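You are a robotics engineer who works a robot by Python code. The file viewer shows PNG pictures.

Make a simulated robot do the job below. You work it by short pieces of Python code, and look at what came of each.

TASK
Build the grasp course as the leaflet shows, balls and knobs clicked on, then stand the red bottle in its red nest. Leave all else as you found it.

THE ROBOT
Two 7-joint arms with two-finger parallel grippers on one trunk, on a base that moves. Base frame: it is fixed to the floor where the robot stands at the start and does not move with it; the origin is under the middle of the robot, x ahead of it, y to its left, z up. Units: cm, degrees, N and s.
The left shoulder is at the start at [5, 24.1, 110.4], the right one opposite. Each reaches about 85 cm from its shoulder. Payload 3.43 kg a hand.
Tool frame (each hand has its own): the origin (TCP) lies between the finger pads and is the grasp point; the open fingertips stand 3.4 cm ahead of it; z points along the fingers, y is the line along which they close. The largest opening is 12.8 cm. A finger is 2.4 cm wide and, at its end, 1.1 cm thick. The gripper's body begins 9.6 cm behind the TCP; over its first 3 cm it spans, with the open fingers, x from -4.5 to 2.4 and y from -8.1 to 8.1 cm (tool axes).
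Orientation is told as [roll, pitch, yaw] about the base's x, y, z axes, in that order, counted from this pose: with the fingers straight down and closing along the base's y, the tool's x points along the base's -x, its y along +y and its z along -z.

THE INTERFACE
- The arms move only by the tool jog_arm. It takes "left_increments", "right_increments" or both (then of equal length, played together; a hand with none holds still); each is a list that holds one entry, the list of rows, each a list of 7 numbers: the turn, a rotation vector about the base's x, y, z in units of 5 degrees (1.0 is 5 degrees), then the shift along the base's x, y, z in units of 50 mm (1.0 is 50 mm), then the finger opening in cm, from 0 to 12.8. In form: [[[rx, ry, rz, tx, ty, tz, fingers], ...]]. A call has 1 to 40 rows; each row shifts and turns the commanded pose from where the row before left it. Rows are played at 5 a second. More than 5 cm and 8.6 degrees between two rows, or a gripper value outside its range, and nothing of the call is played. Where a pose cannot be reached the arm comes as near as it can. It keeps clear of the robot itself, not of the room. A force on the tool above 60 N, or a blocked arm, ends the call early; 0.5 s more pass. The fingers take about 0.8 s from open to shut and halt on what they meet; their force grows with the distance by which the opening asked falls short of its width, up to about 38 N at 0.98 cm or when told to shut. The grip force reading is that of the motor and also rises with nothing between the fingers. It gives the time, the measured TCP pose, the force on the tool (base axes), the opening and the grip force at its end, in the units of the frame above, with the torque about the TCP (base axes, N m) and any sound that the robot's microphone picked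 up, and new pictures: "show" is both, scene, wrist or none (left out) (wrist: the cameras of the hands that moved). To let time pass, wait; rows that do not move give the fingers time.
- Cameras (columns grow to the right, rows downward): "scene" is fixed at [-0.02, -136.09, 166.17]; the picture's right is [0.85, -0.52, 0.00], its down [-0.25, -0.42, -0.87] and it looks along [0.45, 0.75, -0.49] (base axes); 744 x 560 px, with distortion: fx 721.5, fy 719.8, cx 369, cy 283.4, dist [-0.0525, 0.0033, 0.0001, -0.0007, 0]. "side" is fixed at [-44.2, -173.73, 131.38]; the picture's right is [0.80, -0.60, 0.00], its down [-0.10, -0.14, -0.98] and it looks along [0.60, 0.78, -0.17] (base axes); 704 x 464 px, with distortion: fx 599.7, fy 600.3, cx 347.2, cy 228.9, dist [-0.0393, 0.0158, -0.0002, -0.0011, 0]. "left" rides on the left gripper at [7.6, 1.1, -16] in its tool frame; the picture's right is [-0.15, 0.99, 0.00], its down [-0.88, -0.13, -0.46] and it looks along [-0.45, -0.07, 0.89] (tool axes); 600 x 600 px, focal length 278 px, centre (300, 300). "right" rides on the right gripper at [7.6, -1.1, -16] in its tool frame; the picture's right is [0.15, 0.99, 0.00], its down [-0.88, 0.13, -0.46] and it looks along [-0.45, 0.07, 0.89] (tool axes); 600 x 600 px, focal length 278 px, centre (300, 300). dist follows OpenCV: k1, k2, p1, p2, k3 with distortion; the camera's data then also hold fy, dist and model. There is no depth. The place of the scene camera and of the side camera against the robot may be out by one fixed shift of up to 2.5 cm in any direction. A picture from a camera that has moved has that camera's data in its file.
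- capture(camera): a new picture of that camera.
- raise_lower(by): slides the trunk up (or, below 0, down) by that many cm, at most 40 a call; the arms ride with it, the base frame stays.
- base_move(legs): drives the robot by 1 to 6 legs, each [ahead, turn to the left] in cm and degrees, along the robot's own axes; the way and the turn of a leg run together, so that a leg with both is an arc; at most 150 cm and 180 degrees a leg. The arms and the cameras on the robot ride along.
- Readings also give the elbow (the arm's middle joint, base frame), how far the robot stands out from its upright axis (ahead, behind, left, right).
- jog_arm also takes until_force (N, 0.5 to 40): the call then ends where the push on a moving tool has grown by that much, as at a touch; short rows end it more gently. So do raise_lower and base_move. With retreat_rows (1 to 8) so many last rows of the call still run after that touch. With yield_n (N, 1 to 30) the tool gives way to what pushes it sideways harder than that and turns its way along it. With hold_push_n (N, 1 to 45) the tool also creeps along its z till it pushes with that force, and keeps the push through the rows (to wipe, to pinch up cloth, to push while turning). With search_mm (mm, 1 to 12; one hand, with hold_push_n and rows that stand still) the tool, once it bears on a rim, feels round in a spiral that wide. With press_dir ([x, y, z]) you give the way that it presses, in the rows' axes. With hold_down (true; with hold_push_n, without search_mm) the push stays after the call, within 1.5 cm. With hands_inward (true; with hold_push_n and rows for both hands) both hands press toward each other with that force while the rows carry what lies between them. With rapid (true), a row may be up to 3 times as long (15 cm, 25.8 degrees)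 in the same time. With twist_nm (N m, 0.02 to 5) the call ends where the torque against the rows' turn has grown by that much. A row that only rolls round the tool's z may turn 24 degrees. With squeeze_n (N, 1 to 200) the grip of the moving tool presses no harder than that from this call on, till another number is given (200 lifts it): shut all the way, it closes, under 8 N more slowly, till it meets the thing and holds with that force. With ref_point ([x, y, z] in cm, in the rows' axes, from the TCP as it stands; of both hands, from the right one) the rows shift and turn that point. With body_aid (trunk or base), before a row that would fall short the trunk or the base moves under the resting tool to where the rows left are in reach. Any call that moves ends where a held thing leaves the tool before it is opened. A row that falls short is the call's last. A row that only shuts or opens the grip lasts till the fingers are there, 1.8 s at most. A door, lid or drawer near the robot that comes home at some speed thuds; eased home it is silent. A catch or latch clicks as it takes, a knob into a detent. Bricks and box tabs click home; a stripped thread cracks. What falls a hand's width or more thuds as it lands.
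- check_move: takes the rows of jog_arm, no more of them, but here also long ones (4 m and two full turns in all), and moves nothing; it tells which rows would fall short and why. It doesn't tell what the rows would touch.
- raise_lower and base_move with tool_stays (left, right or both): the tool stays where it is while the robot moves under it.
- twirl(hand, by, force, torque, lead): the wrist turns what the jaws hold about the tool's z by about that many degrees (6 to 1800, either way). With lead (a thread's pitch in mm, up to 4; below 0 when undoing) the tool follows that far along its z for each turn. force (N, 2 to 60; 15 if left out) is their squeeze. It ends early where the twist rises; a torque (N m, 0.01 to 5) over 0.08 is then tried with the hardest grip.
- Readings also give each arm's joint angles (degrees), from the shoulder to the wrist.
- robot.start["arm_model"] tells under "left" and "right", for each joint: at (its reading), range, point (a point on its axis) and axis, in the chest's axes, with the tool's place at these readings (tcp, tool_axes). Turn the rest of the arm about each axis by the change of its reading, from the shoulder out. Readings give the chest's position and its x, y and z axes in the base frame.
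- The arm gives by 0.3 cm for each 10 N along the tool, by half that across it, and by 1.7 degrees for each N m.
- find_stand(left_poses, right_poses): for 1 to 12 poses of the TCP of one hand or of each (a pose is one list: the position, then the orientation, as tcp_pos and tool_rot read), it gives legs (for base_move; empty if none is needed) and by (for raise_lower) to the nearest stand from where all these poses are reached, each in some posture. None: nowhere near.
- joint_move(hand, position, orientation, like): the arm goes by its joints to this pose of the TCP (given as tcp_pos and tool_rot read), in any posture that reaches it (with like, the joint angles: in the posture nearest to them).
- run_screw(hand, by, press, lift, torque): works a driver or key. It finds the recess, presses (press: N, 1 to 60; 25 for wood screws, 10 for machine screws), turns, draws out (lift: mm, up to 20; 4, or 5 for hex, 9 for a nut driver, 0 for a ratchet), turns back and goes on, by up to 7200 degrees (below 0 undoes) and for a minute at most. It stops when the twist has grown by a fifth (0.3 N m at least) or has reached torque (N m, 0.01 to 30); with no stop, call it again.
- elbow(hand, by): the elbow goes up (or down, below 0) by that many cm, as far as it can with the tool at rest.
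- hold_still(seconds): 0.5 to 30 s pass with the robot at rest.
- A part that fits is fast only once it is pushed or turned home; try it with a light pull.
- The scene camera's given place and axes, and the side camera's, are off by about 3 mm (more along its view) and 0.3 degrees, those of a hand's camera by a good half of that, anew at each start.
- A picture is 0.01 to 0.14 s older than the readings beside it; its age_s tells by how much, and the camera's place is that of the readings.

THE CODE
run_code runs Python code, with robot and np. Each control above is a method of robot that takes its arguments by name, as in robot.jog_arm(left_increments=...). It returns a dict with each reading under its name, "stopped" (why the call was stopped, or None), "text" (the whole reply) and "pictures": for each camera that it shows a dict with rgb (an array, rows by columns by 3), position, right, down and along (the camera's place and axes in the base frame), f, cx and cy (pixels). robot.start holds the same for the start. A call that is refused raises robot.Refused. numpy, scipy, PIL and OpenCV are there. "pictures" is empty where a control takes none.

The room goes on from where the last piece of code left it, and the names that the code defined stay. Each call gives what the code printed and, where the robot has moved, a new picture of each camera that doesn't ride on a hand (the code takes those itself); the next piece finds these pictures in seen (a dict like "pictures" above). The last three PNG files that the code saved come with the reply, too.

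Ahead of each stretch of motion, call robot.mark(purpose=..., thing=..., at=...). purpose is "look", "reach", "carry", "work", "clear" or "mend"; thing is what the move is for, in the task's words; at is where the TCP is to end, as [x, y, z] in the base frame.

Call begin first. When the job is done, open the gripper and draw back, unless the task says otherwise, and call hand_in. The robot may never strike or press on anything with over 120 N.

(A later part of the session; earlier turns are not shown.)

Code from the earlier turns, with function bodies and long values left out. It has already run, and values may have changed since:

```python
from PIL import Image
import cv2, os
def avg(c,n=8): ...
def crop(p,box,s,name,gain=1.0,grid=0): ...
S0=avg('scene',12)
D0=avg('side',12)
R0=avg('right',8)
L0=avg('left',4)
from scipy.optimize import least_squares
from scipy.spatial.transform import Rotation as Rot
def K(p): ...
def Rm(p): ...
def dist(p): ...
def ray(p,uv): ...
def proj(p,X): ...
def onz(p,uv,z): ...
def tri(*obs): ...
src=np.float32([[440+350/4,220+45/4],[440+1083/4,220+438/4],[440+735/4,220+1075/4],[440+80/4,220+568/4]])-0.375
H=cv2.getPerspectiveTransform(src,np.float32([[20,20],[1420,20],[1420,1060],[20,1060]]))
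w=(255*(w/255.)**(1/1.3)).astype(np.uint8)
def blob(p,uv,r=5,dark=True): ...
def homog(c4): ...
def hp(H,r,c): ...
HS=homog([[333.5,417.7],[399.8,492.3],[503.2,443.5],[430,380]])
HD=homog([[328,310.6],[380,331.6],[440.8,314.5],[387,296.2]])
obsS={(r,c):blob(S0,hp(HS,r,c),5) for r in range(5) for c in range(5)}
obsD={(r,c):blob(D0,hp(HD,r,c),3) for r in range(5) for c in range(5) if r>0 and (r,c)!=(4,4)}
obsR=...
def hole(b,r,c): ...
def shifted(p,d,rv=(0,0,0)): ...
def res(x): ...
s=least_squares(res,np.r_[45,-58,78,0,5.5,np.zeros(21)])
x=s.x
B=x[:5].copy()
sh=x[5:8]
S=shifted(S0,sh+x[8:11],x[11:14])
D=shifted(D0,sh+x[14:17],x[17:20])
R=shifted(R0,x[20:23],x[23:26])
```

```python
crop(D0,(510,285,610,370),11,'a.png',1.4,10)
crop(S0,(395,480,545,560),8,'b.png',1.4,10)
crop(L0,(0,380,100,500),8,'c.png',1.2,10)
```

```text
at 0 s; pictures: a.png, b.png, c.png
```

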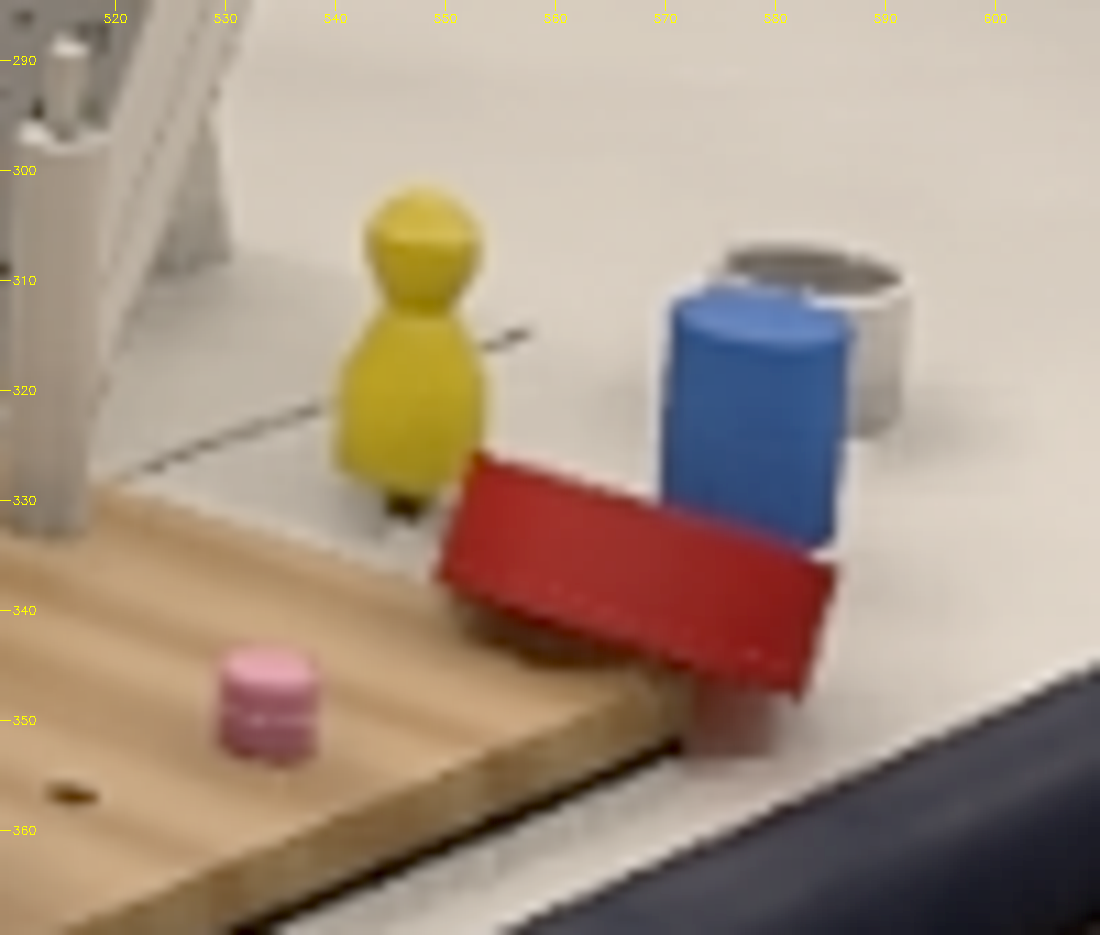

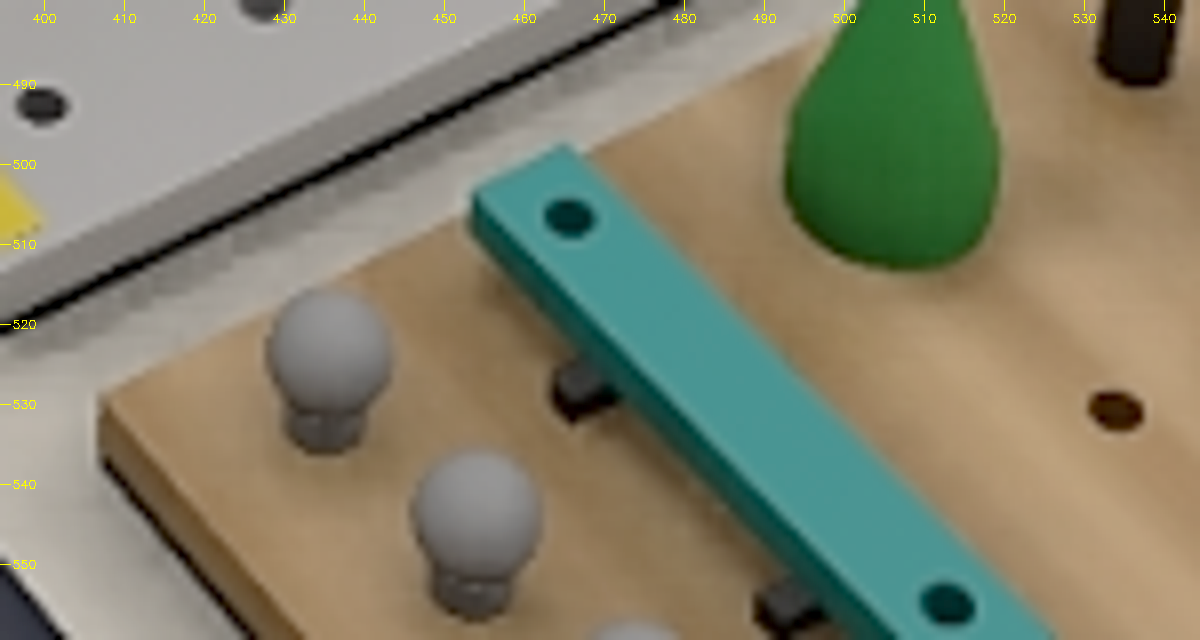

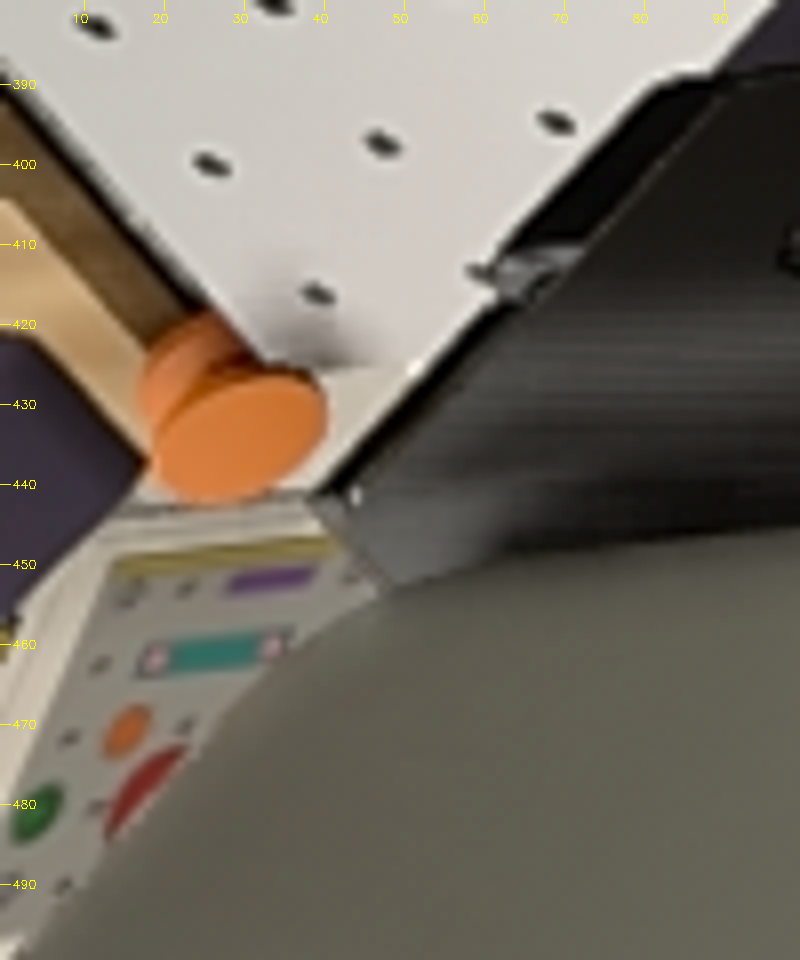

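```python
def cv(box,s): return lambda X,Y: np.array([box[0]+X/s-.5,box[1]+Y/s-.5])
a=cv((480,415),8); b=cv((390,275),9); c=cv((634,430),8); d=cv((510,285),11); e=cv((395,480),8); l=cv((0,380),8); rr=cv((0,140),4)
F={
'green_top':[(S,a(238,484)),(D,b(537,302)),(R,rr(87,604))],
'bp1_tip':[(S,a(486,368)),(D,b(694,273))],
'bp1_top':[(S,a(482,402)),(D,b(693,297)),(R,rr(152,721))],
'bp2_top':[(S,a(703,290)),(D,b(834,258))],
'bp3_top':[(S,a(665,560)),(D,b(833,340)),(R,rr(37,709))],
'bp4_top':[(S,a(860,725)),(D,b(985,390))],
'wp1_tip':[(S,a(934,203)),(D,b(985,88))],
'wp1_top':[(S,a(921,285)),(D,b(983,160))],
'wp2_tip':[(S,a(1138,356)),(D,b(1136,128))],
'wp2_top':[(S,a(1122,440)),(D,b(1133,202))],
'pink1_top':[(S,a(778,1005)),(D,b(960,554))],
'trayhole1':[(S,a(436,930)),(D,b(712,585)),(R,rr(56,534))],
'trayhole2':[(S,c(45,1023)),(D,b(1138,740))],
'bar_h1':[(S,e(569,218)),(D,b(313,490)),(R,rr(154,426))],
'bar_h2':[(S,e(948,604)),(D,b(621,605))],
'ball1':[(S,e(330,353)),(D,b(159,544)),(R,rr(110,288))],
'ball2':[(S,e(477,515)),(D,b(283,592))],
'yel_top':[(S,c(328,265)),(D,d(424,197))],
'blue_top':[(S,c(696,494)),(D,d(762,317))],
'tray_c0':[(S,e(100,400)),(R,rr(200,207))],
'cup_top':[(S,c(783,205)),(D,d(812,270))],
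'leaf_tl':[(S,src[0]),(D,np.array([439.5,205.5]))],
'leaf_tr':[(S,src[1]),(D,np.array([555.5,222.5]))],
'leaf_bl':[(S,src[3]),(D,b(128,172))],
'bottle_top':[(D,cv((200,190),5)(421,82)),(R,np.array([401,354.]))],
}
P={}
for k,o in F.items():
    P[k],er=tri(*o); print(k,P[k],er)
zt=P['trayhole1'][2]
for k,uv,z in [('ball3',b(413,639),P['ball2'][2]),('ball4',b(549,693),P['ball2'][2]),('pink2',d(268,668),P['pink1_top'][2]),('tray_c1',b(845,970),zt),('tray_c2',d(690,668),zt),('purple_bl',b(747,743),zt),('purple_br',b(1010,838),zt)]:
    P[k]=onz(D,uv,z); print(k,P[k])
print('tray c3',onz(S,a(660,295),zt))
```

```text
green_top [ 59.56 -77.81  86.29] [array([-0.1, -0.1]), array([-0.1,  0.2]), array([-0.3,  0.2])]
bp1_tip [ 66.14 -77.62  85.86] [array([-0.1, -0. ]), array([0.1, 0. ])]
bp1_top [ 66.07 -77.72  85.16] [array([-0.1, -0.5]), array([0.2, 0.2]), array([-0. , -0.3])]
bp2_top [ 71.96 -77.76  85.22] [array([-0.3, -0.1]), array([0.2, 0. ])]
bp3_top [ 66.1  -82.74  85.2 ] [array([-0.3, -0.8]), array([0.4, 0.2]), array([ 0. , -0.4])]
bp4_top [ 66.1  -87.82  85.18] [array([-0.4, -0.1]), array([0.2, 0. ])]
wp1_tip [ 71.98 -82.73  91.29] [array([-0.2, -0. ]), array([0.1, 0. ])]
wp1_top [ 72.01 -82.79  89.25] [array([-0.3, -0.1]), array([0.2, 0. ])]
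wp2_tip [ 72.14 -87.67  91.23] [array([-0.2, -0. ]), array([ 0.1, -0. ])]
wp2_top [ 72.14 -87.73  89.19] [array([-0.4, -0.1]), array([ 0.2, -0. ])]
pink1_top [ 62.37 -90.14  82.17] [array([-0.2, -0. ]), array([0.1, 0. ])]
trayhole1 [ 59.63 -84.32  80.22] [array([-0.3, -0.2]), array([0.2, 0.1]), array([-0.1, -0. ])]
trayhole2 [ 71.   -92.56  75.91] [array([-16.6,  -2.2]), array([10.4, -0.7])]
bar_h1 [ 52.58 -76.5   82.16] [array([ 0. , -0.2]), array([0. , 0.1]), array([-0.1, -0. ])]
bar_h2 [ 52.68 -87.32  82.2 ] [array([-0.1, -0. ]), array([0.1, 0. ])]
ball1 [ 46.77 -76.79  82.05] [array([-0.1, -0.1]), array([0. , 0.1]), array([-0.1,  0.1])]
ball2 [ 46.8  -81.3   82.11] [array([-0., -0.]), array([0., 0.])]
yel_top [ 83.75 -89.23  85.99] [array([-0.5, -0.1]), array([ 0.3, -0. ])]
blue_top [ 86.38 -96.31  84.41] [array([-0.2, -0. ]), array([ 0.1, -0. ])]
tray_c0 [ 43.47 -74.02  79.97] [array([-0.6,  0.3]), array([-0.1,  0.6])]
cup_top [ 97.88 -90.79  81.86] [array([-0.4, -0. ]), array([ 0.2, -0. ])]
leaf_tl [ 93.14 -41.45 104.58] [array([0.1, 0. ]), array([-0.1, -0. ])]
leaf_tr [ 93.29 -83.63 104.74] [array([-0.2, -0. ]), array([ 0.1, -0. ])]
leaf_bl [ 78.47 -41.35  78.15] [array([-0.1, -0. ]), array([0.1, 0. ])]
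bottle_top [ 49.02 -19.63 105.81] [array([ 0.7, -0.3]), array([ 1.2, -1.7])]
ball3 [ 47.07 -85.58  82.11]
ball4 [ 47.11 -90.07  82.11]
pink2 [ 64.34 -99.02  82.17]
tray_c1 [  43.85 -102.     80.22]
tray_c2 [  75.73 -101.52   80.22]
purple_bl [ 52.09 -92.02  80.22]
purple_br [ 52.52 -99.63  80.22]
tray c3 [ 75.61 -73.8   80.22]
at 0 s; pictures: none, as the robot has not moved
```

```python
for uv in [(0,146),(150,164),(262,182),(283,200),(268,360)]:
    print('table edge',onz(R,uv,76.5))
for uv in [(0,166.5),(263,203),(251,363)]:
    print('table white',onz(R,uv,78.2))
print('white corner',onz(D,(485,400),78.2), onz(D,(297,315.5),78.2),onz(S,(679,267),78.2))
print('cart corner',tri((S,(262,328.5)),(D,(274,269)),(R,(356.5,247))))
crop(D0,(40,20,360,464),2.8,'a.png',1.8,20)
crop(S0,(0,200,360,560),3,'b.png',1.8,20)
crop(D0,(260,300,704,464),3,'c.png',2.0,20)
for name,poses in {'all':[[86.4,-96.3,84,0,0,0],[76,-100,84,0,0,0],[46.5,-45.5,86,0,0,0],[68.2,-45.5,86,0,0,0],[46.8,-90,84,0,0,0]],
                   'near':[[72,-88,88,0,0,0],[46.5,-45.5,86,0,0,0],[68.2,-45.5,86,0,0,0],[46.8,-90,84,0,0,0],[64.3,-99,84,0,0,0]],
                   'blue':[[86.4,-96.3,84,0,0,0]]}.items():
    print(name,robot.find_stand(right_poses=poses)['text'])
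```

```text
table edge [ 37.92 -83.2   76.5 ]
table edge [ 36.99 -58.59  76.5 ]
table edge [ 37.   -39.27  76.5 ]
table edge [ 39.46 -35.24  76.5 ]
table edge [ 76.42 -34.42  76.5 ]
table white [ 40.92 -82.62  78.2 ]
table white [ 40.25 -38.61  78.2 ]
table white [ 76.49 -38.26  78.2 ]
white corner [  41.36 -104.6    78.2 ] [ 40.39 -39.38  78.2 ] [153.04 -37.51  78.2 ]
cart corner (array([ 43.13, -22.7 ,  87.7 ]), [array([0.1, 0.3]), array([-0.1, -0.1]), array([0.1, 0. ])])
all legs: [[0.0, -76.0], [61.85, 0.0], [0.0, 136.0]]
by: 0.0
near legs: [[0.0, -81.9], [53.03, 0.0], [0.0, 111.9]]
by: 0.0
blue legs: [[0.0, -79.7], [83.85, 0.0], [0.0, 139.7]]
by: 0.0
at 0 s; pictures: scene, side, a.png, b.png, c.png
```

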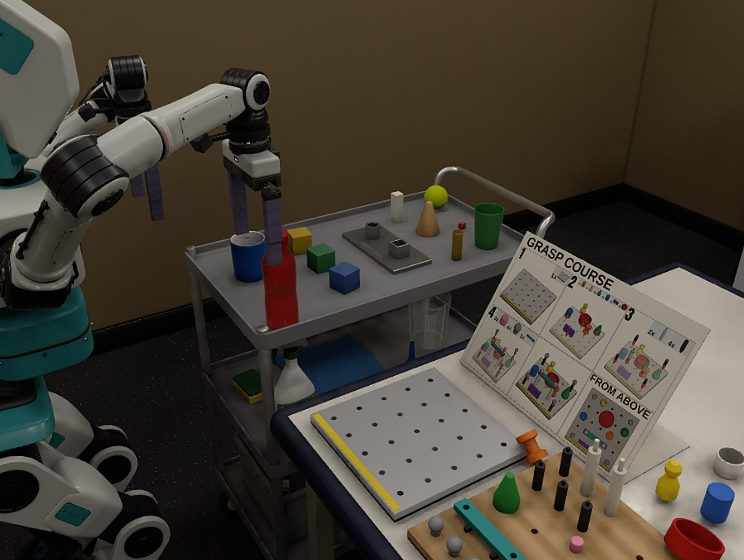

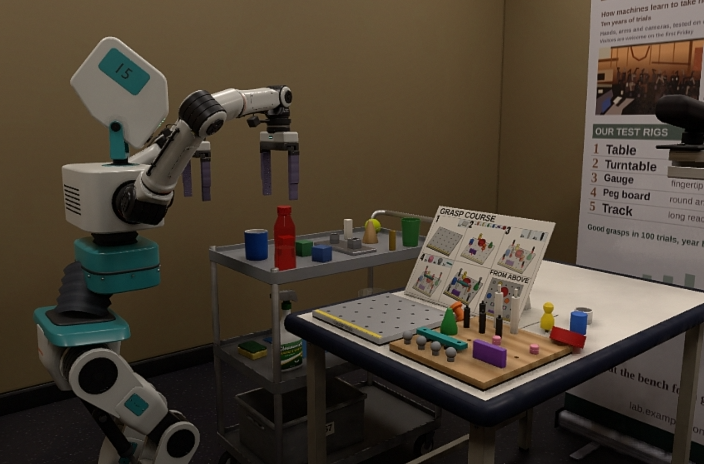

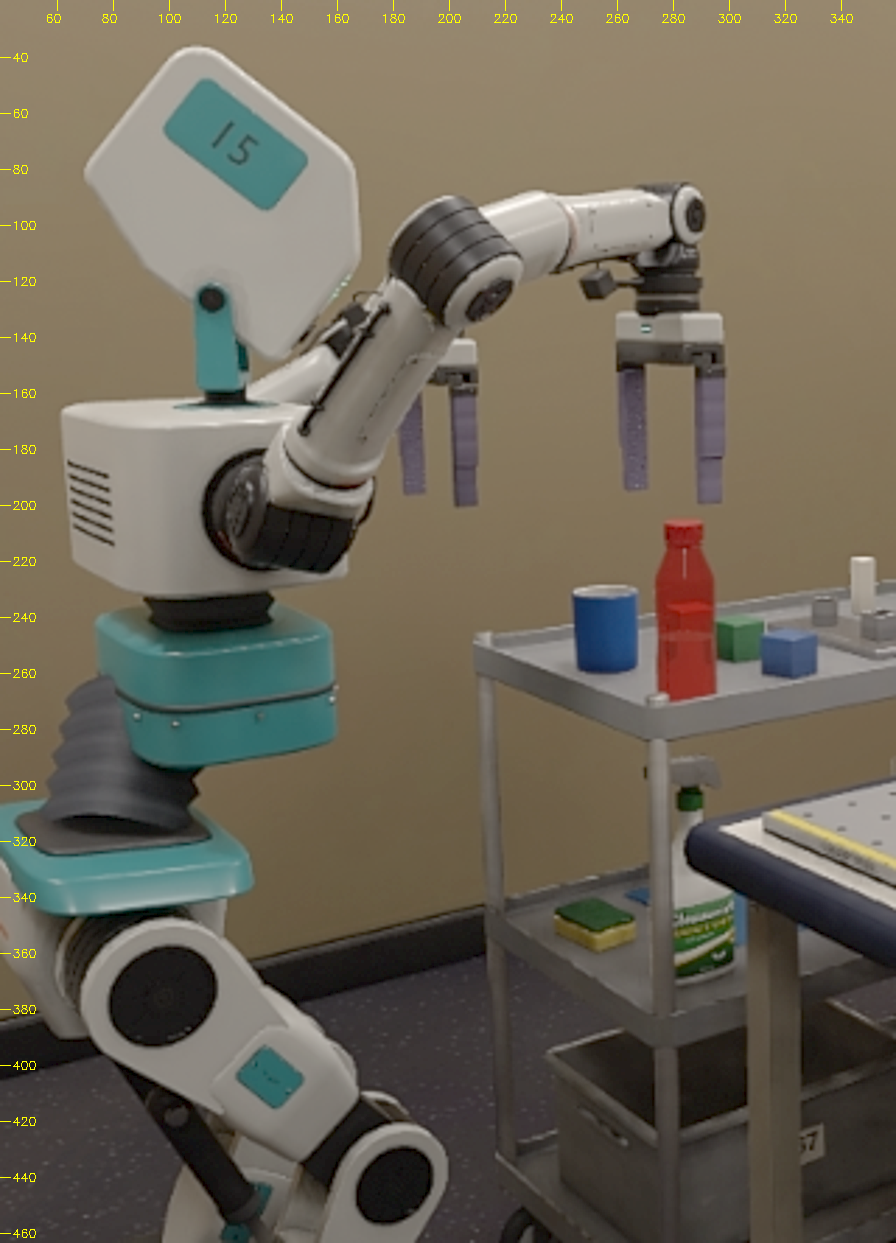

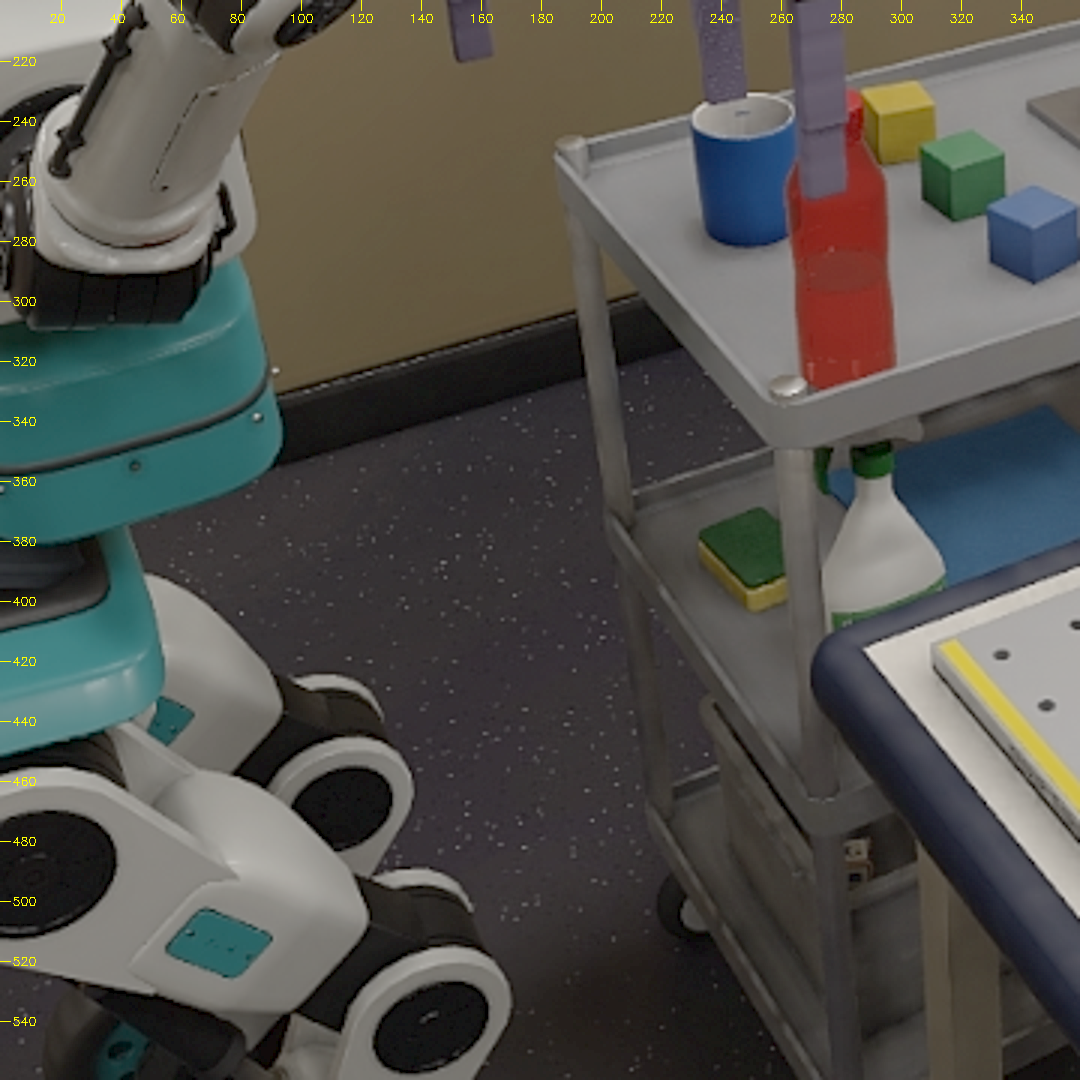

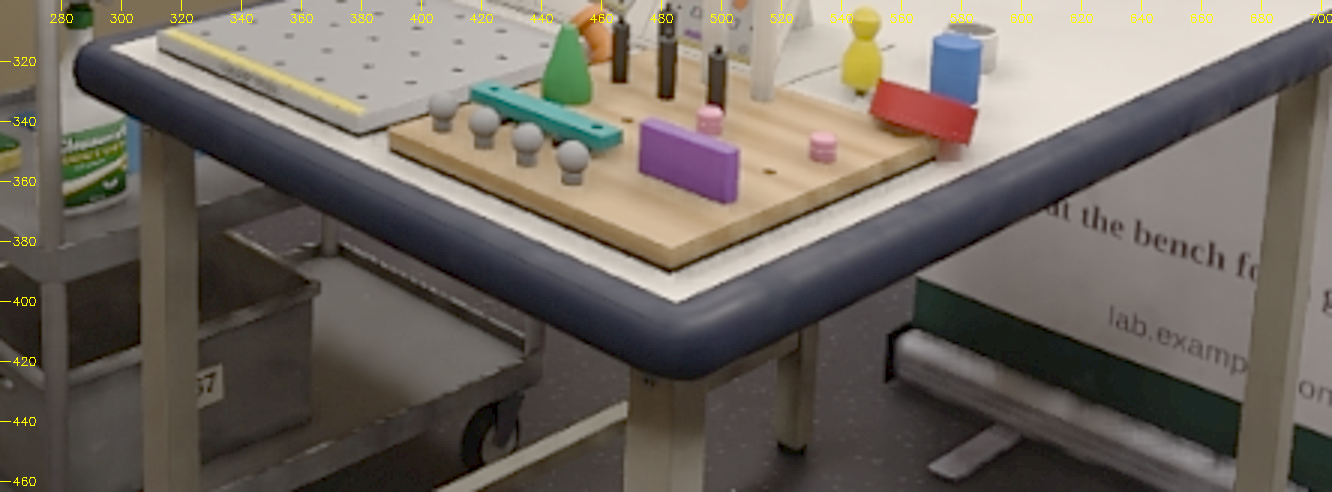

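```python
AM=robot.start['arm_model']
R0T=np.array([[-1,0,0],[0,1,0],[0,0,-1.]])
def RT(rpy): return Rot.from_euler('xyz',rpy,degrees=True).as_matrix()@R0T
def rodr(a,t):
    Kx=np.array([[0,-a[2],a[1]],[a[2],0,-a[0]],[-a[1],a[0],0]]); return np.eye(3)+np.sin(t)*Kx+(1-np.cos(t))*Kx@Kx
AMx={h:dict(at=np.array(m['at']),rng=np.array(m['range']),pt=np.array(m['point']),ax=np.array([np.array(v)/np.linalg.norm(v) for v in m['axis']]),tcp=np.array(m['tcp']),ta=np.array(m['tool_axes']).T) for h,m in AM.items()}
def fk(h,q):
    m=AMx[h]; R=np.eye(3); t=np.zeros(3); pts=[];axs=[]
    for i in range(7):
        pts.append(R@m['pt'][i]+t); axs.append(R@m['ax'][i])
        Ri=rodr(m['ax'][i],np.radians(q[i]-m['at'][i])); t=t+R@(m['pt'][i]-Ri@m['pt'][i]); R=R@Ri
    return R@m['tcp']+t,R@m['ta'],np.array(pts),np.array(axs)
def ik(h,p,Rt,q0,it=60,cen=0.05):
    m=AMx[h]; q=np.array(q0,float); mid=m['rng'].mean(1); half=(m['rng'][:,1]-m['rng'][:,0])/2
    for k in range(it):
        pp,RR,pts,axs=fk(h,q)
        e=np.r_[p-pp,30*Rot.from_matrix(Rt@RR.T).as_rotvec()]
        J=np.vstack([np.cross(axs,pp-pts).T,30*axs.T])
        Ji=J.T@np.linalg.inv(J@J.T+1.0*np.eye(6))
        u=(q-mid)/half
        dq=Ji@e+(np.eye(7)-Ji@J)@(-cen*4*u**5)*(k<it-6)
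        dq*=min(1,0.3/np.abs(dq).max()+1e-12) if np.abs(dq).max()>0 else 1
        q=np.clip(q+np.degrees(dq),m['rng'][:,0],m['rng'][:,1])
    pp,RR,pts,axs=fk(h,q)
    err=np.linalg.norm(np.r_[p-pp,30*Rot.from_matrix(Rt@RR.T).as_rotvec()])
    return q,err,np.minimum(q-m['rng'][:,0],m['rng'][:,1]-q).min(),pts
def Rz(a): return Rot.from_euler('z',a,degrees=True).as_matrix()
def ikw(h,stand,p,rpy,q0=None,**k):
    x,y,hd,z=stand; Rb=Rz(hd)
    q,e,mg,pts=ik(h,Rb.T@(np.array(p,float)-[x,y,z]),Rb.T@RT(rpy),AMx[h]['at'] if q0 is None else q0,**k)
    return q,e,mg,pts@Rb.T+[x,y,z]
# robot body points
print('knee R hub',tri((S,(143,539)),(D,(181,443))))
print('hip R hub',tri((S,(12,492)),(D,(98,376))))
print('waist screw',tri((S,(85.5,339)),(D,(158,270))))
print('knee front',onz(R,(385,116),36),onz(R,(480,134),36),'wheel',onz(R,(345,50),12))

# silhouette model of solids of revolution
def rev_pts(prof,n=48):
    t=np.linspace(0,2*np.pi,n,endpoint=False)
    return [np.c_[r*np.cos(t),r*np.sin(t),np.full(n,z)] for z,r in prof]
def axisR(ax):
    ax=np.array(ax,float); ax/=np.linalg.norm(ax); v=np.cross([0,0,1],ax); s_=np.linalg.norm(v)
    return np.eye(3) if s_<1e-9 else Rot.from_rotvec(v/s_*np.arctan2(s_,ax[2])).as_matrix()
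def sil(p,prof,base,ax,box,ss=6):
    x0,y0,x1,y1=box; M=np.zeros(((y1-y0)*ss,(x1-x0)*ss),np.uint8); Ra=axisR(ax)
    rings=[(proj(p,r@Ra.T+base)-[x0,y0]+.5)*ss-.5 for r in rev_pts(prof)]
    for u,v in zip(rings[:-1],rings[1:]):
        cv2.fillConvexPoly(M,cv2.convexHull(np.round(np.vstack([u,v])*16).astype(np.int32)),255,cv2.LINE_8,4)
    return M
def overlay(p,items,box,s,gain=1.3,rings=True):
    x0,y0,x1,y1=box
    im=np.array(Image.fromarray(p['rgb']).crop(box).resize(((x1-x0)*s,(y1-y0)*s),Image.BICUBIC))
    im=(255*(im/255.)**(1/gain)).astype(np.uint8).copy()
    for prof,base,ax in items:
        cs,_=cv2.findContours(sil(p,prof,base,ax,box,s),cv2.RETR_EXTERNAL,cv2.CHAIN_APPROX_NONE)
        cv2.drawContours(im,cs,-1,(0,255,255),1)
        if rings:
            r=rev_pts(prof)[-1]; u=(proj(p,r@axisR(ax).T+base)-[x0,y0]+.5)*s-.5
            cv2.polylines(im,[np.round(u).astype(np.int32)],True,(0,255,255),1)
    return im
def hcat(ims,name):
    h=max(i.shape[0] for i in ims); Image.fromarray(np.hstack([np.pad(i,((0,h-i.shape[0]),(0,4),(0,0))) for i in ims])).save(name)
# left camera check
for k in [(4,4),(3,4),(3,3),(0,0),(0,4)]:
    u=proj(L0,hole(B,*k)); print(k,u,blob(L0,u,3) if u[0]>4 else '')
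```

```text
knee R hub (array([ 13.48, -17.26,  39.07]), [array([1.6, 0.6]), array([-1.2, -0.4])])
hip R hub (array([ -7.94, -18.9 ,  66.  ]), [array([0.2, 0.1]), array([-0.1, -0.1])])
waist screw (array([ 11.75, -12.44,  90.08]), [array([0.5, 0.2]), array([-0.3, -0.2])])
knee front [ 18.23 -10.92  36.  ] [18.41 17.61 36.  ] wheel [ -0.94 -23.26  12.  ]
(4, 4) [ 38.37 416.52] [ 39.14 416.92]
(3, 4) [ 24.83 400.4 ] [ 25.93 400.21]
(3, 3) [ 46.3  397.73] [ 47.33 397.6 ]
(0, 0) [ 74.93 329.92] [ 76.38 329.69]
(0, 4) [-22.68 343.81]
at 0 s; pictures: none, as the robot has not moved
```

```python
from scipy import ndimage as ndi
def hsvmask(p,name):
    a=p['rgb'].astype(float)+1; r,g,b_=a[...,0],a[...,1],a[...,2]
    f={'orange':lambda:((r-b_)/r-0.25)/0.6*((r-g)/r>0.33),
       'red':lambda:((r-g)/r-0.25)/0.5,
       'yellow':lambda:((np.minimum(r,g)-b_)/r-0.12)/0.6,
       'blue':lambda:((b_-r)/b_+0.05)/0.62,
       'green':lambda:((g-r)/g+0.1)/0.7*((g-b_)/g>0.3)}[name]()
    return np.clip(f,0,1)
def silfit(views,model,x0,steps,prior=None,ss=5,verbose=True):
    # views: (pic, mask, box, weight or None)
    x0=np.array(x0,float); steps=np.array(steps,float)
    def resid(z,sg):
        prof,base,ax=model(x0+z*steps); o=[]
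        for p,m,box,w in views:
            M=sil(p,prof,base,ax,box,ss).astype(np.float32)/255
            M=cv2.resize(M,(box[2]-box[0],box[3]-box[1]),interpolation=cv2.INTER_AREA)
            dd=ndi.gaussian_filter(M,0.5)-m[box[1]:box[3],box[0]:box[2]]
            if w is not None: dd=dd*w[box[1]:box[3],box[0]:box[2]]
            o.append(ndi.gaussian_filter(dd,sg).ravel())
        if prior is not None: o.append(np.array(prior)*z)
        return np.concatenate(o)
    z=np.zeros(len(x0))
    for sg in (2.5,1.5,1.0,0.7,0.7,0.7,0.7):
        for _ in range(2):
            r0=resid(z,sg); J=np.array([(resid(z+e_,sg)-resid(z-e_,sg))/2 for e_ in np.eye(len(z))]).T
            z=z-np.clip(np.linalg.solve(J.T@J+0.02*np.eye(len(z)),J.T@r0),-5,5)
    return x0+z*steps,np.sum(resid(z,.7)**2)
def hard(p,name,t=0.5): return (ndi.gaussian_filter(hsvmask(p,name),.3)>t).astype(float)
# nest
def m_nest(x): return [(0,x[5]),(x[6],x[5])],x[:3],[x[3],x[4],1]
vw=[(S,hard(S,'red'),(655,510,735,560),None),(D,hard(D,'red'),(543,318,593,349),None)]
xn,c_=silfit(vw,m_nest,[75,-100,80.5,.1,-.2,3.9,2.8],[.08,.08,.08,.02,.02,.05,.05]); print('nest',xn,c_)
def m_spool(x): return [(0,x[5]),(x[7],x[5]),(x[7]+.3,x[8]),(x[6]-x[7]-.3,x[8]),(x[6]-x[7],x[5]),(x[6],x[5])],x[:3],[x[3],x[4],1]
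wD=np.ones(D['rgb'].shape[:2]); wD[306:,463:]=0; wD[321:]=0; wD[306:,:455]=0
wL=np.ones((600,600)); 
vw=[(S,hard(S,'orange'),(508,422,555,466),None),(D,hard(D,'orange'),(445,296,470,325),wD),(shifted(L0,np.array([0,-.2,0])),hard(L0,'orange'),(12,414,46,448),None)]
xo,c_=silfit(vw,m_spool,[71.5,-72,79.5,0,.4,1.8,5,1,1],[.08,.08,.08,.02,.02,.05,.05,.05,.05]); print('spool',xo,c_)
hcat([overlay(S,[m_nest(xn)],(655,500,744,560),7),overlay(D,[m_nest(xn)],(540,310,600,360),8)],'a.png')
hcat([overlay(S,[m_spool(xo)],(505,420,560,475),8),overlay(D,[m_spool(xo)],(440,290,480,330),10),overlay(L0,[m_spool(xo)],(5,405,55,455),8)],'b.png')
```

```text
nest [ 77.   -99.06  79.6    0.34  -0.04   3.87   2.87] 31.672232067724778
spool [ 71.11 -72.75  79.66   0.01   1.27   1.79   4.92   1.17   1.13] 94.83675448496341
at 0 s; pictures: a.png, b.png
```

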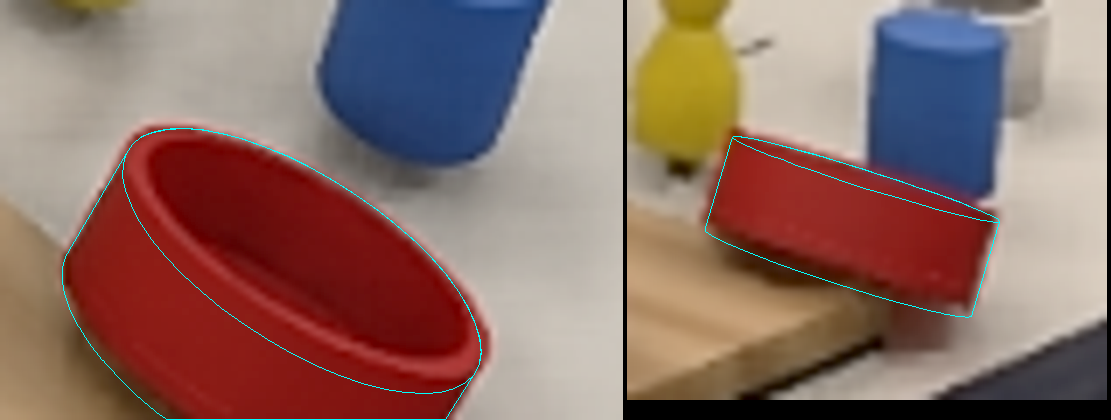

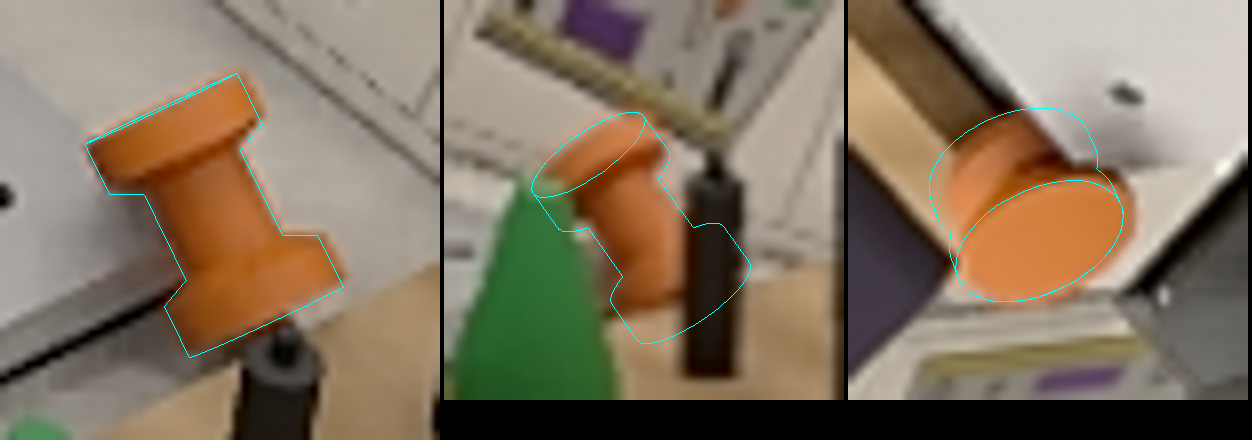

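```python
def rpy_of(Rt): return Rot.from_matrix(Rt@R0T.T).as_euler('xyz',degrees=True)
def toolR(axis,yaw):
    # tool z = -axis, got from the upright tool at this yaw by the shortest tilt
    return axisR(axis)@RT([0,0,yaw])
tp={'blue':([86.4,-96.3,84],[0,0,0]),'blue_up':([86.4,-96.3,92],[0,0,0]),'yel':([83.7,-89.2,84],[0,0,0]),
 'nest':([78,-99,83.5],rpy_of(toolR([.3,0,1],0))),'spool':([71.1,-69.5,82.5],rpy_of(toolR([0,1,1],90))),
 'ball1':([46.8,-76.8,84.5],[0,0,90]),'ball4':([47,-90,84.5],[0,0,90]),'bar':([52.6,-82,84.5],[0,0,90]),'purple':([52.7,-96,84.5],[0,0,90]),
 'h00':([46.5,-45.5,86],[0,0,0]),'h04':([46.5,-67,86],[0,0,0]),'h04b':([46.5,-67,98],[0,0,90]),'h40':([68,-45.5,86],[0,0,0]),'bot':([62.8,-56.3,107],[0,0,0]),'wall':([46.5,-53.7,84.5],[0,0,90])}
import time
def evalstand(st,verbose=False):
    worst=99;q0=np.array([30,60,30,80,-40,90,-100.])
    for k,(p,r) in tp.items():
        q,e,mg,pts=ikw('right',st,p,r,q0,it=40)
        sc=mg if e<0.3 else -e*10
        if verbose: print(k,q.round(0),round(e,2),round(mg,1),'elbow',pts[3].round(0),'sw',np.linalg.norm(pts[5]-pts[1]).round(1))
        worst=min(worst,sc)
    return worst
t=time.time()
for st in [(15,-60,60,110.4),(18,-66,20,110.4),(16,-66,35,110.4)]:
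    print(st,evalstand(st,True))
print(time.time()-t)
crop(D0,(604,60,704,220),5,'a.png',1.5,20)
```

```text
blue [ -66.   61.   85.   55. -108.   96. -172.] 6.4 0.0 elbow [ 57. -92. 105.] sw 56.0
blue_up [ -66.  147.   72.    2.  -92.  103. -172.] 55.9 0.0 elbow [ 64. -54. 121.] sw 61.1
yel [ -57.   55.   81.   77. -113.  104. -170.] 0.0 2.4 elbow [ 55. -93. 101.] sw 50.2
nest [ -66.   59.   84.   54. -108.  110. -172.] 8.33 0.0 elbow [ 56. -93. 104.] sw 56.3
spool [  59.   88.  -80.  111. -103.  115. -172.] 7.14 0.0 elbow [ 67. -81. 109.] sw 37.7
ball1 [ -66.   -0.   82.  144. -101.  110. -172.] 38.81 0.0 elbow [ 26. -93.  98.] sw 22.7
ball4 [ 72.  59. 108. 141.  98.  96. -51.] 0.0 2.7 elbow [ 69. -70. 105.] sw 24.0
bar [ -66.    6.   88.  144.  -98.  107. -172.] 35.94 0.0 elbow [ 29. -95.  98.] sw 22.7
purple [ -66.   12.   96.  111.  -97.  114. -172.] 50.56 0.0 elbow [ 32. -96.  98.] sw 37.8
h00 [-45. 136.  40. 142. -81.  57. -39.] 0.0 2.0 elbow [ 65. -63. 126.] sw 23.7
h04 [ -65.   20.   71.  144. -102.  113. -102.] 21.24 0.0 elbow [ 36. -96.  98.] sw 22.7
h04b [ -16.   74.   85.  144.  -26.  115. -134.] 15.41 0.0 elbow [ 64. -84. 104.] sw 22.7
h40 [ 59.  76. -56. 113. -95.  96. -86.] 0.0 19.1 elbow [ 68. -75. 107.] sw 37.0
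bot [ 26. 125.  -4. 121. -50.  94. -97.] 0.0 20.6 elbow [ 58. -86. 127.] sw 33.7
wall [  53.   76.  -60.  144.  -99.   96. -131.] 9.51 0.0 elbow [ 68. -76. 106.] sw 22.7
(15, -60, 60, 110.4) -558.9906235851217
blue [  84.   56.  -84.   53.  -93.   88. -162.] 0.0 9.6 elbow [  57. -103.  109.] sw 56.3
blue_up [  96.   55.  -90.   53.  -90.   96. -163.] 0.0 9.3 elbow [  57. -103.  112.] sw 56.5
yel [  83.   56.  -84.   68.  -94.   89. -148.] 0.0 24.0 elbow [  57. -103.  108.] sw 52.9
nest [  84.   61.  -89.   58.  -85.  101. -163.] 0.0 9.2 elbow [  56. -106.  109.] sw 55.3
spool [  92.    8. -118.   64.  -88.  110. -172.] 13.11 0.0 elbow [ 61. -79. 111.] sw 53.9
ball1 [  80.   61.  -87.  144.  -97.   92. -160.] 5.63 0.0 elbow [  55. -106.  108.] sw 22.7
ball4 [ -59.   69.   54.  144. -100.   98. -172.] 23.03 0.0 elbow [  34. -117.  104.] sw 22.7
bar [  64.   76.  -68.  144.  -97.   93. -172.] 5.96 0.0 elbow [  49. -112.  107.] sw 22.7
purple [ -60.   65.   61.  142.  -99.   99. -172.] 25.3 0.0 elbow [  32. -117.  104.] sw 23.7
h00 [ 96.  -3. -97.  95. -84.  82. -63.] 0.0 19.5 elbow [ 58. -73. 114.] sw 44.3
h04 [ 94.  35. -96. 139. -90.  85. -56.] 0.0 5.4 elbow [ 61. -93. 112.] sw 25.3
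h04b [ 108.   35.  -81.  134.  -66.   94. -150.] 0.0 10.3 elbow [ 60. -94. 119.] sw 27.7
h40 [  91.   -0.  -94.   57.  -87.   87. -103.] 0.0 22.6 elbow [ 59. -74. 111.] sw 55.6
bot [122.  18. -98.  82. -60.  96. -97.] 0.0 18.5 elbow [ 58. -86. 126.] sw 48.6
wall [  95.   10.  -99.  114.  -89.   81. -147.] 0.0 25.2 elbow [ 61. -80. 113.] sw 36.8
(18, -66, 20, 110.4) -252.96551778596285
blue [  63.   79.  -60.   62.  -96.   90. -163.] 0.0 9.3 elbow [  57. -103.  108.] sw 54.2
blue_up [  86.   79.  -73.   62.  -97.  100. -163.] 0.0 9.0 elbow [  58. -103.  110.] sw 54.4
yel [  58.   78.  -56.   77.  -97.   91. -148.] 0.0 23.7 elbow [  57. -103.  107.] sw 50.3
nest [  53.   83.  -56.   65.  -88.  102. -164.] 0.0 8.1 elbow [  55. -105.  108.] sw 53.5
spool [  95.   32. -119.   81.  -88.  109. -172.] 8.81 0.0 elbow [ 65. -79. 112.] sw 49.1
ball1 [ -25.   85.   16.  144. -100.   91. -165.] 13.07 0.0 elbow [  52. -108.  108.] sw 22.7
ball4 [ -66.   37.   73.  144.  -99.  102. -172.] 31.96 0.0 elbow [  28. -112.  100.] sw 22.7
bar [ -54.   70.   52.  144.  -99.   99. -172.] 14.04 0.0 elbow [  45. -111.  104.] sw 22.7
purple [ -66.   39.   78.  141.  -97.  102. -172.] 32.21 0.0 elbow [  29. -112.  101.] sw 23.9
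h00 [ 96.  16. -97. 107. -86.  83. -54.] 0.0 32.0 elbow [ 62. -71. 113.] sw 39.4
h04 [-46. 138.  44. 144. -84.  57. -53.] 4.48 0.0 elbow [ 60. -88. 126.] sw 22.7
h04b [ 107.   54.  -77.  143.  -62.   98. -143.] 0.0 1.0 elbow [ 63. -92. 117.] sw 23.2
h40 [ 91.  25. -94.  76. -88.  87. -94.] 0.0 27.7 elbow [ 64. -75. 111.] sw 50.6
bot [ 125.   39. -100.   95.  -62.  100.  -89.] 0.0 15.1 elbow [ 61. -86. 125.] sw 44.1
wall [  93.   29.  -98.  125.  -91.   83. -139.] 0.0 19.3 elbow [ 65. -78. 112.] sw 31.9
(16, -66, 35, 110.4) -322.0926938659381
1.6877963542938232
at 0 s; pictures: a.png
```

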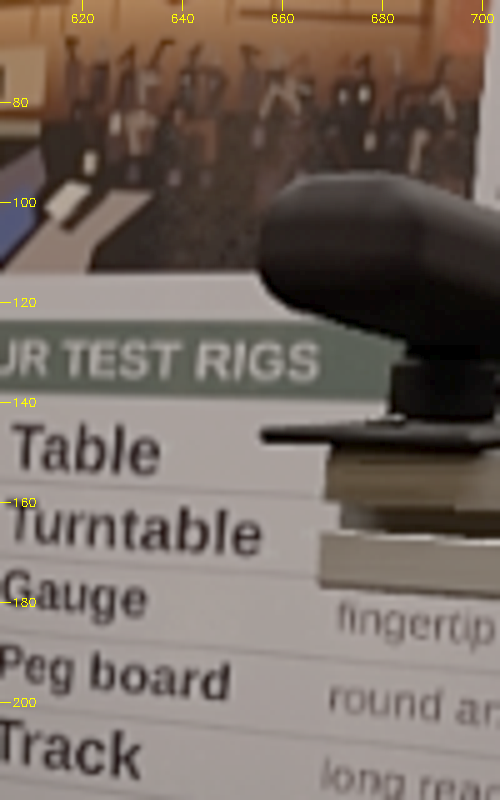

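```python
tp={'blue':([86.4,-96.3,84],[0,0,-20]),'blue_up':([86.4,-96.3,92],[0,0,-20]),'yel':([83.7,-89.2,84],[0,0,-20]),
 'nest':([78,-99,83.5],rpy_of(toolR([.3,0,1],0))),'spool':([71.1,-69.5,82.5],rpy_of(toolR([0,1,1],-90))),
 'purple':([52.7,-96,84.5],[0,0,-90]),'green':([59.6,-77.8,84],[0,0,0]),'h20':([57.3,-45.5,84],[0,0,0]),'h41':([68,-51,86],[0,0,0]),'h23':([57.4,-61.7,84],[0,0,-90]),'wall':([46.5,-53.7,84.5],[0,0,-90])}
def evalstand(st,verbose=True):
    for k,(p,r) in tp.items():
        q,e,mg,pts=ikw('right',st,p,r,np.array([85,45,-80,80,-90,90,-100.]),it=50)
        print(k,q.round(0),round(e,2),round(mg,1),'elbow',pts[3].round(0),'sw',np.linalg.norm(pts[5]-pts[1]).round(1))
evalstand((17,-56,24,110.4))
tp={'ball1':([46.8,-76.8,84.5],[0,0,-90]),'ball1b':([46.8,-76.8,84.5],[0,0,0]),'ball4':([47,-90,84.5],[0,0,-90]),'bar':([52.6,-82,84.5],[0,0,-90]),'wp2':([72,-87.7,88],[0,0,-90]),'wp2u':([72,-87.7,100],[0,0,0]),
 'h00':([46.5,-45.5,86],[0,0,0]),'h04':([46.5,-67,86],[0,0,0]),'h04b':([46.5,-67,98],[0,0,-90]),'h40':([68,-45.5,86],[0,0,0]),'h40u':([68,-45.5,98],[0,0,0]),'pink2':([64.3,-99,84],[0,0,0])}
print()
evalstand((7,-60.5,24,110.4))
def drive_sim(legs,st=(0,0,0)):
    x,y,h=st
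    for a_,t_ in legs:
        if abs(t_)<1e-6: x+=a_*np.cos(np.radians(h)); y+=a_*np.sin(np.radians(h))
        else:
            rho=a_/np.radians(t_); x+=rho*(np.sin(np.radians(h+t_))-np.sin(np.radians(h))); y-=rho*(np.cos(np.radians(h+t_))-np.cos(np.radians(h)))
        h+=t_
    return x,y,h
print(drive_sim([[0,-88],[46.4,0],[21.3,112]]))
```

```text
blue [  85.   64.  -88.   40.  -90.   87. -160.] 0.0 12.0 elbow [ 56. -94. 109.] sw 58.7
blue_up [  99.   63.  -94.   39.  -91.   96. -160.] 0.0 11.5 elbow [ 57. -94. 113.] sw 58.9
yel [  84.   69.  -87.   63.  -91.   87. -142.] 0.0 28.1 elbow [ 55. -97. 109.] sw 54.0
nest [  85.   68.  -92.   43.  -87.  101. -172.] 5.06 0.0 elbow [ 55. -96. 109.] sw 58.3
spool [  99.   30. -124.   86.  -90.  105.  -14.] 0.0 10.3 elbow [ 62. -78. 113.] sw 47.3
purple [ 58. 131. -81. 130. -84.  65. -67.] 0.0 13.8 elbow [  27. -105.  121.] sw 29.3
green [  66.   92.  -72.  132.  -94.   85. -115.] 0.0 11.9 elbow [  45. -104.  111.] sw 28.4
h20 [  94.   25. -100.  106.  -88.   81.  -76.] 0.0 34.1 elbow [ 62. -75. 112.] sw 40.1
h41 [ 95.  36. -98.  95. -86.  84. -98.] 0.0 30.8 elbow [ 62. -80. 112.] sw 44.3
h23 [ 89.  58. -95. 129. -94.  86.   5.] 0.0 14.9 elbow [ 58. -92. 110.] sw 29.8
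wall [  96.   33. -101.  135.  -92.   81.   36.] 0.0 9.0 elbow [ 62. -79. 113.] sw 27.0

ball1 [ 75.  82. -80. 138. -95.  88. -11.] 0.0 6.4 elbow [  39. -106.  109.] sw 25.8
ball1b [  75.   82.  -80.  138.  -95.   88. -101.] 0.0 6.4 elbow [  39. -106.  109.] sw 25.8
ball4 [ 55. 111. -68. 134. -89.  74. -41.] 0.0 9.8 elbow [  27. -111.  116.] sw 27.4
bar [ 71.  88. -75. 126. -93.  87. -28.] 0.0 18.1 elbow [  37. -107.  110.] sw 31.3
wp2 [ 92.  68. -90.  74. -90.  91. -60.] 0.0 23.5 elbow [  45. -101.  111.] sw 51.1
wp2u [ 113.   64. -100.   68.  -85.  104. -152.] 0.0 10.9 elbow [ 45. -99. 116.] sw 52.8
h00 [  97.   17. -100.   98.  -84.   81.  -76.] 0.0 33.8 elbow [ 52. -75. 114.] sw 43.1
h04 [ 93.  60. -95. 132. -91.  87. -84.] 0.0 12.1 elbow [ 48. -97. 111.] sw 28.5
h04b [116.  58. -96. 127. -69.  95.   4.] 0.0 16.6 elbow [ 47. -97. 118.] sw 30.6
h40 [  91.    8.  -95.   43.  -86.   87. -122.] 0.0 27.6 elbow [ 51. -70. 111.] sw 58.3
h40u [ 103.    5.  -97.   35.  -78.   97. -125.] 0.0 17.5 elbow [ 49. -69. 117.] sw 59.4
pink2 [  68.   90.  -73.   88.  -90.   85. -159.] 0.0 13.4 elbow [  36. -108.  110.] sw 46.8
(np.float64(16.941105488236296), np.float64(-55.945838139616356), 24)
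at 0 s; pictures: none, as the robot has not moved
```

```python
def brief(r,hs=('right',)):
    o=f"t={r['clock']} stopped={r['stopped']}"
    for h in hs:
        o+=f"\n {h}: p={r[h+'_tcp_pos']} rot={r[h+'_tool_rot']} F={r[h+'_contact_force']} T={r[h+'_torque']} w={r[h+'_gripper_width']} g={r[h+'_finger_force']} q={r[h+'_joint angles']}"
    known=('clock','left_','right_','trunk','robot x','stands out','chest')
    for ln in r['text'].split('\n'):
        if not ln.startswith(known): o+='\n  '+ln
    print(o)
robot.mark(purpose='reach',thing='grasp course parts on the table',at=[66.3,-69.1,113.8])
r=robot.base_move(legs=[[0,-88],[46.4,0],[21.3,112]])
print(r['text'])
R1=avg('right',6); L1=avg('left',6)
Image.fromarray(R1['rgb']).resize((1200,1200),Image.BICUBIC).save('a.png'); Image.fromarray(L1['rgb']).resize((1200,1200),Image.BICUBIC).save('b.png')
```

```text
clock: 11.3
left_tcp_pos: [42.65, -43.97, 110.8]
left_tool_rot: [0.1, 0.0, 20.4]
left_contact_force: [0.1, 0.1, 0.0]
left_torque: [0.02, 0.02, 0.01]
left_gripper_width: 12.79
left_finger_force: 0.0
left_joint angles: [112.4, 14.2, -66.7, 102.8, -60.5, 111.0, -81.2]
left_elbow: [35.2, -17.47, 122.74]
right_tcp_pos: [63.51, -72.97, 113.78]
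right_tool_rot: [-0.1, 0.0, 20.4]
right_contact_force: [-0.5, -1.3, 0.1]
right_torque: [0.01, 0.0, 0.01]
right_gripper_width: 12.82
right_finger_force: 0.0
right_joint angles: [-15.0, 137.4, 33.9, 93.1, -43.7, 96.3, -153.3]
right_elbow: [42.25, -93.63, 132.8]
trunk travel left (down, up): [-27.5, 12.6]
robot x, y, heading: [14.92, -56.84, 20.5]
stands out: [44.4, 28.0, 35.9, 51.7]
chest position: [14.86, -56.76, 110.44]
chest axes: [[0.9367, 0.3502, 0.0002], [-0.3502, 0.9367, 0.0], [-0.0002, -0.0001, 1.0]]
cut short: leg 3
at 11 s; pictures: scene, side, a.png, b.png
```

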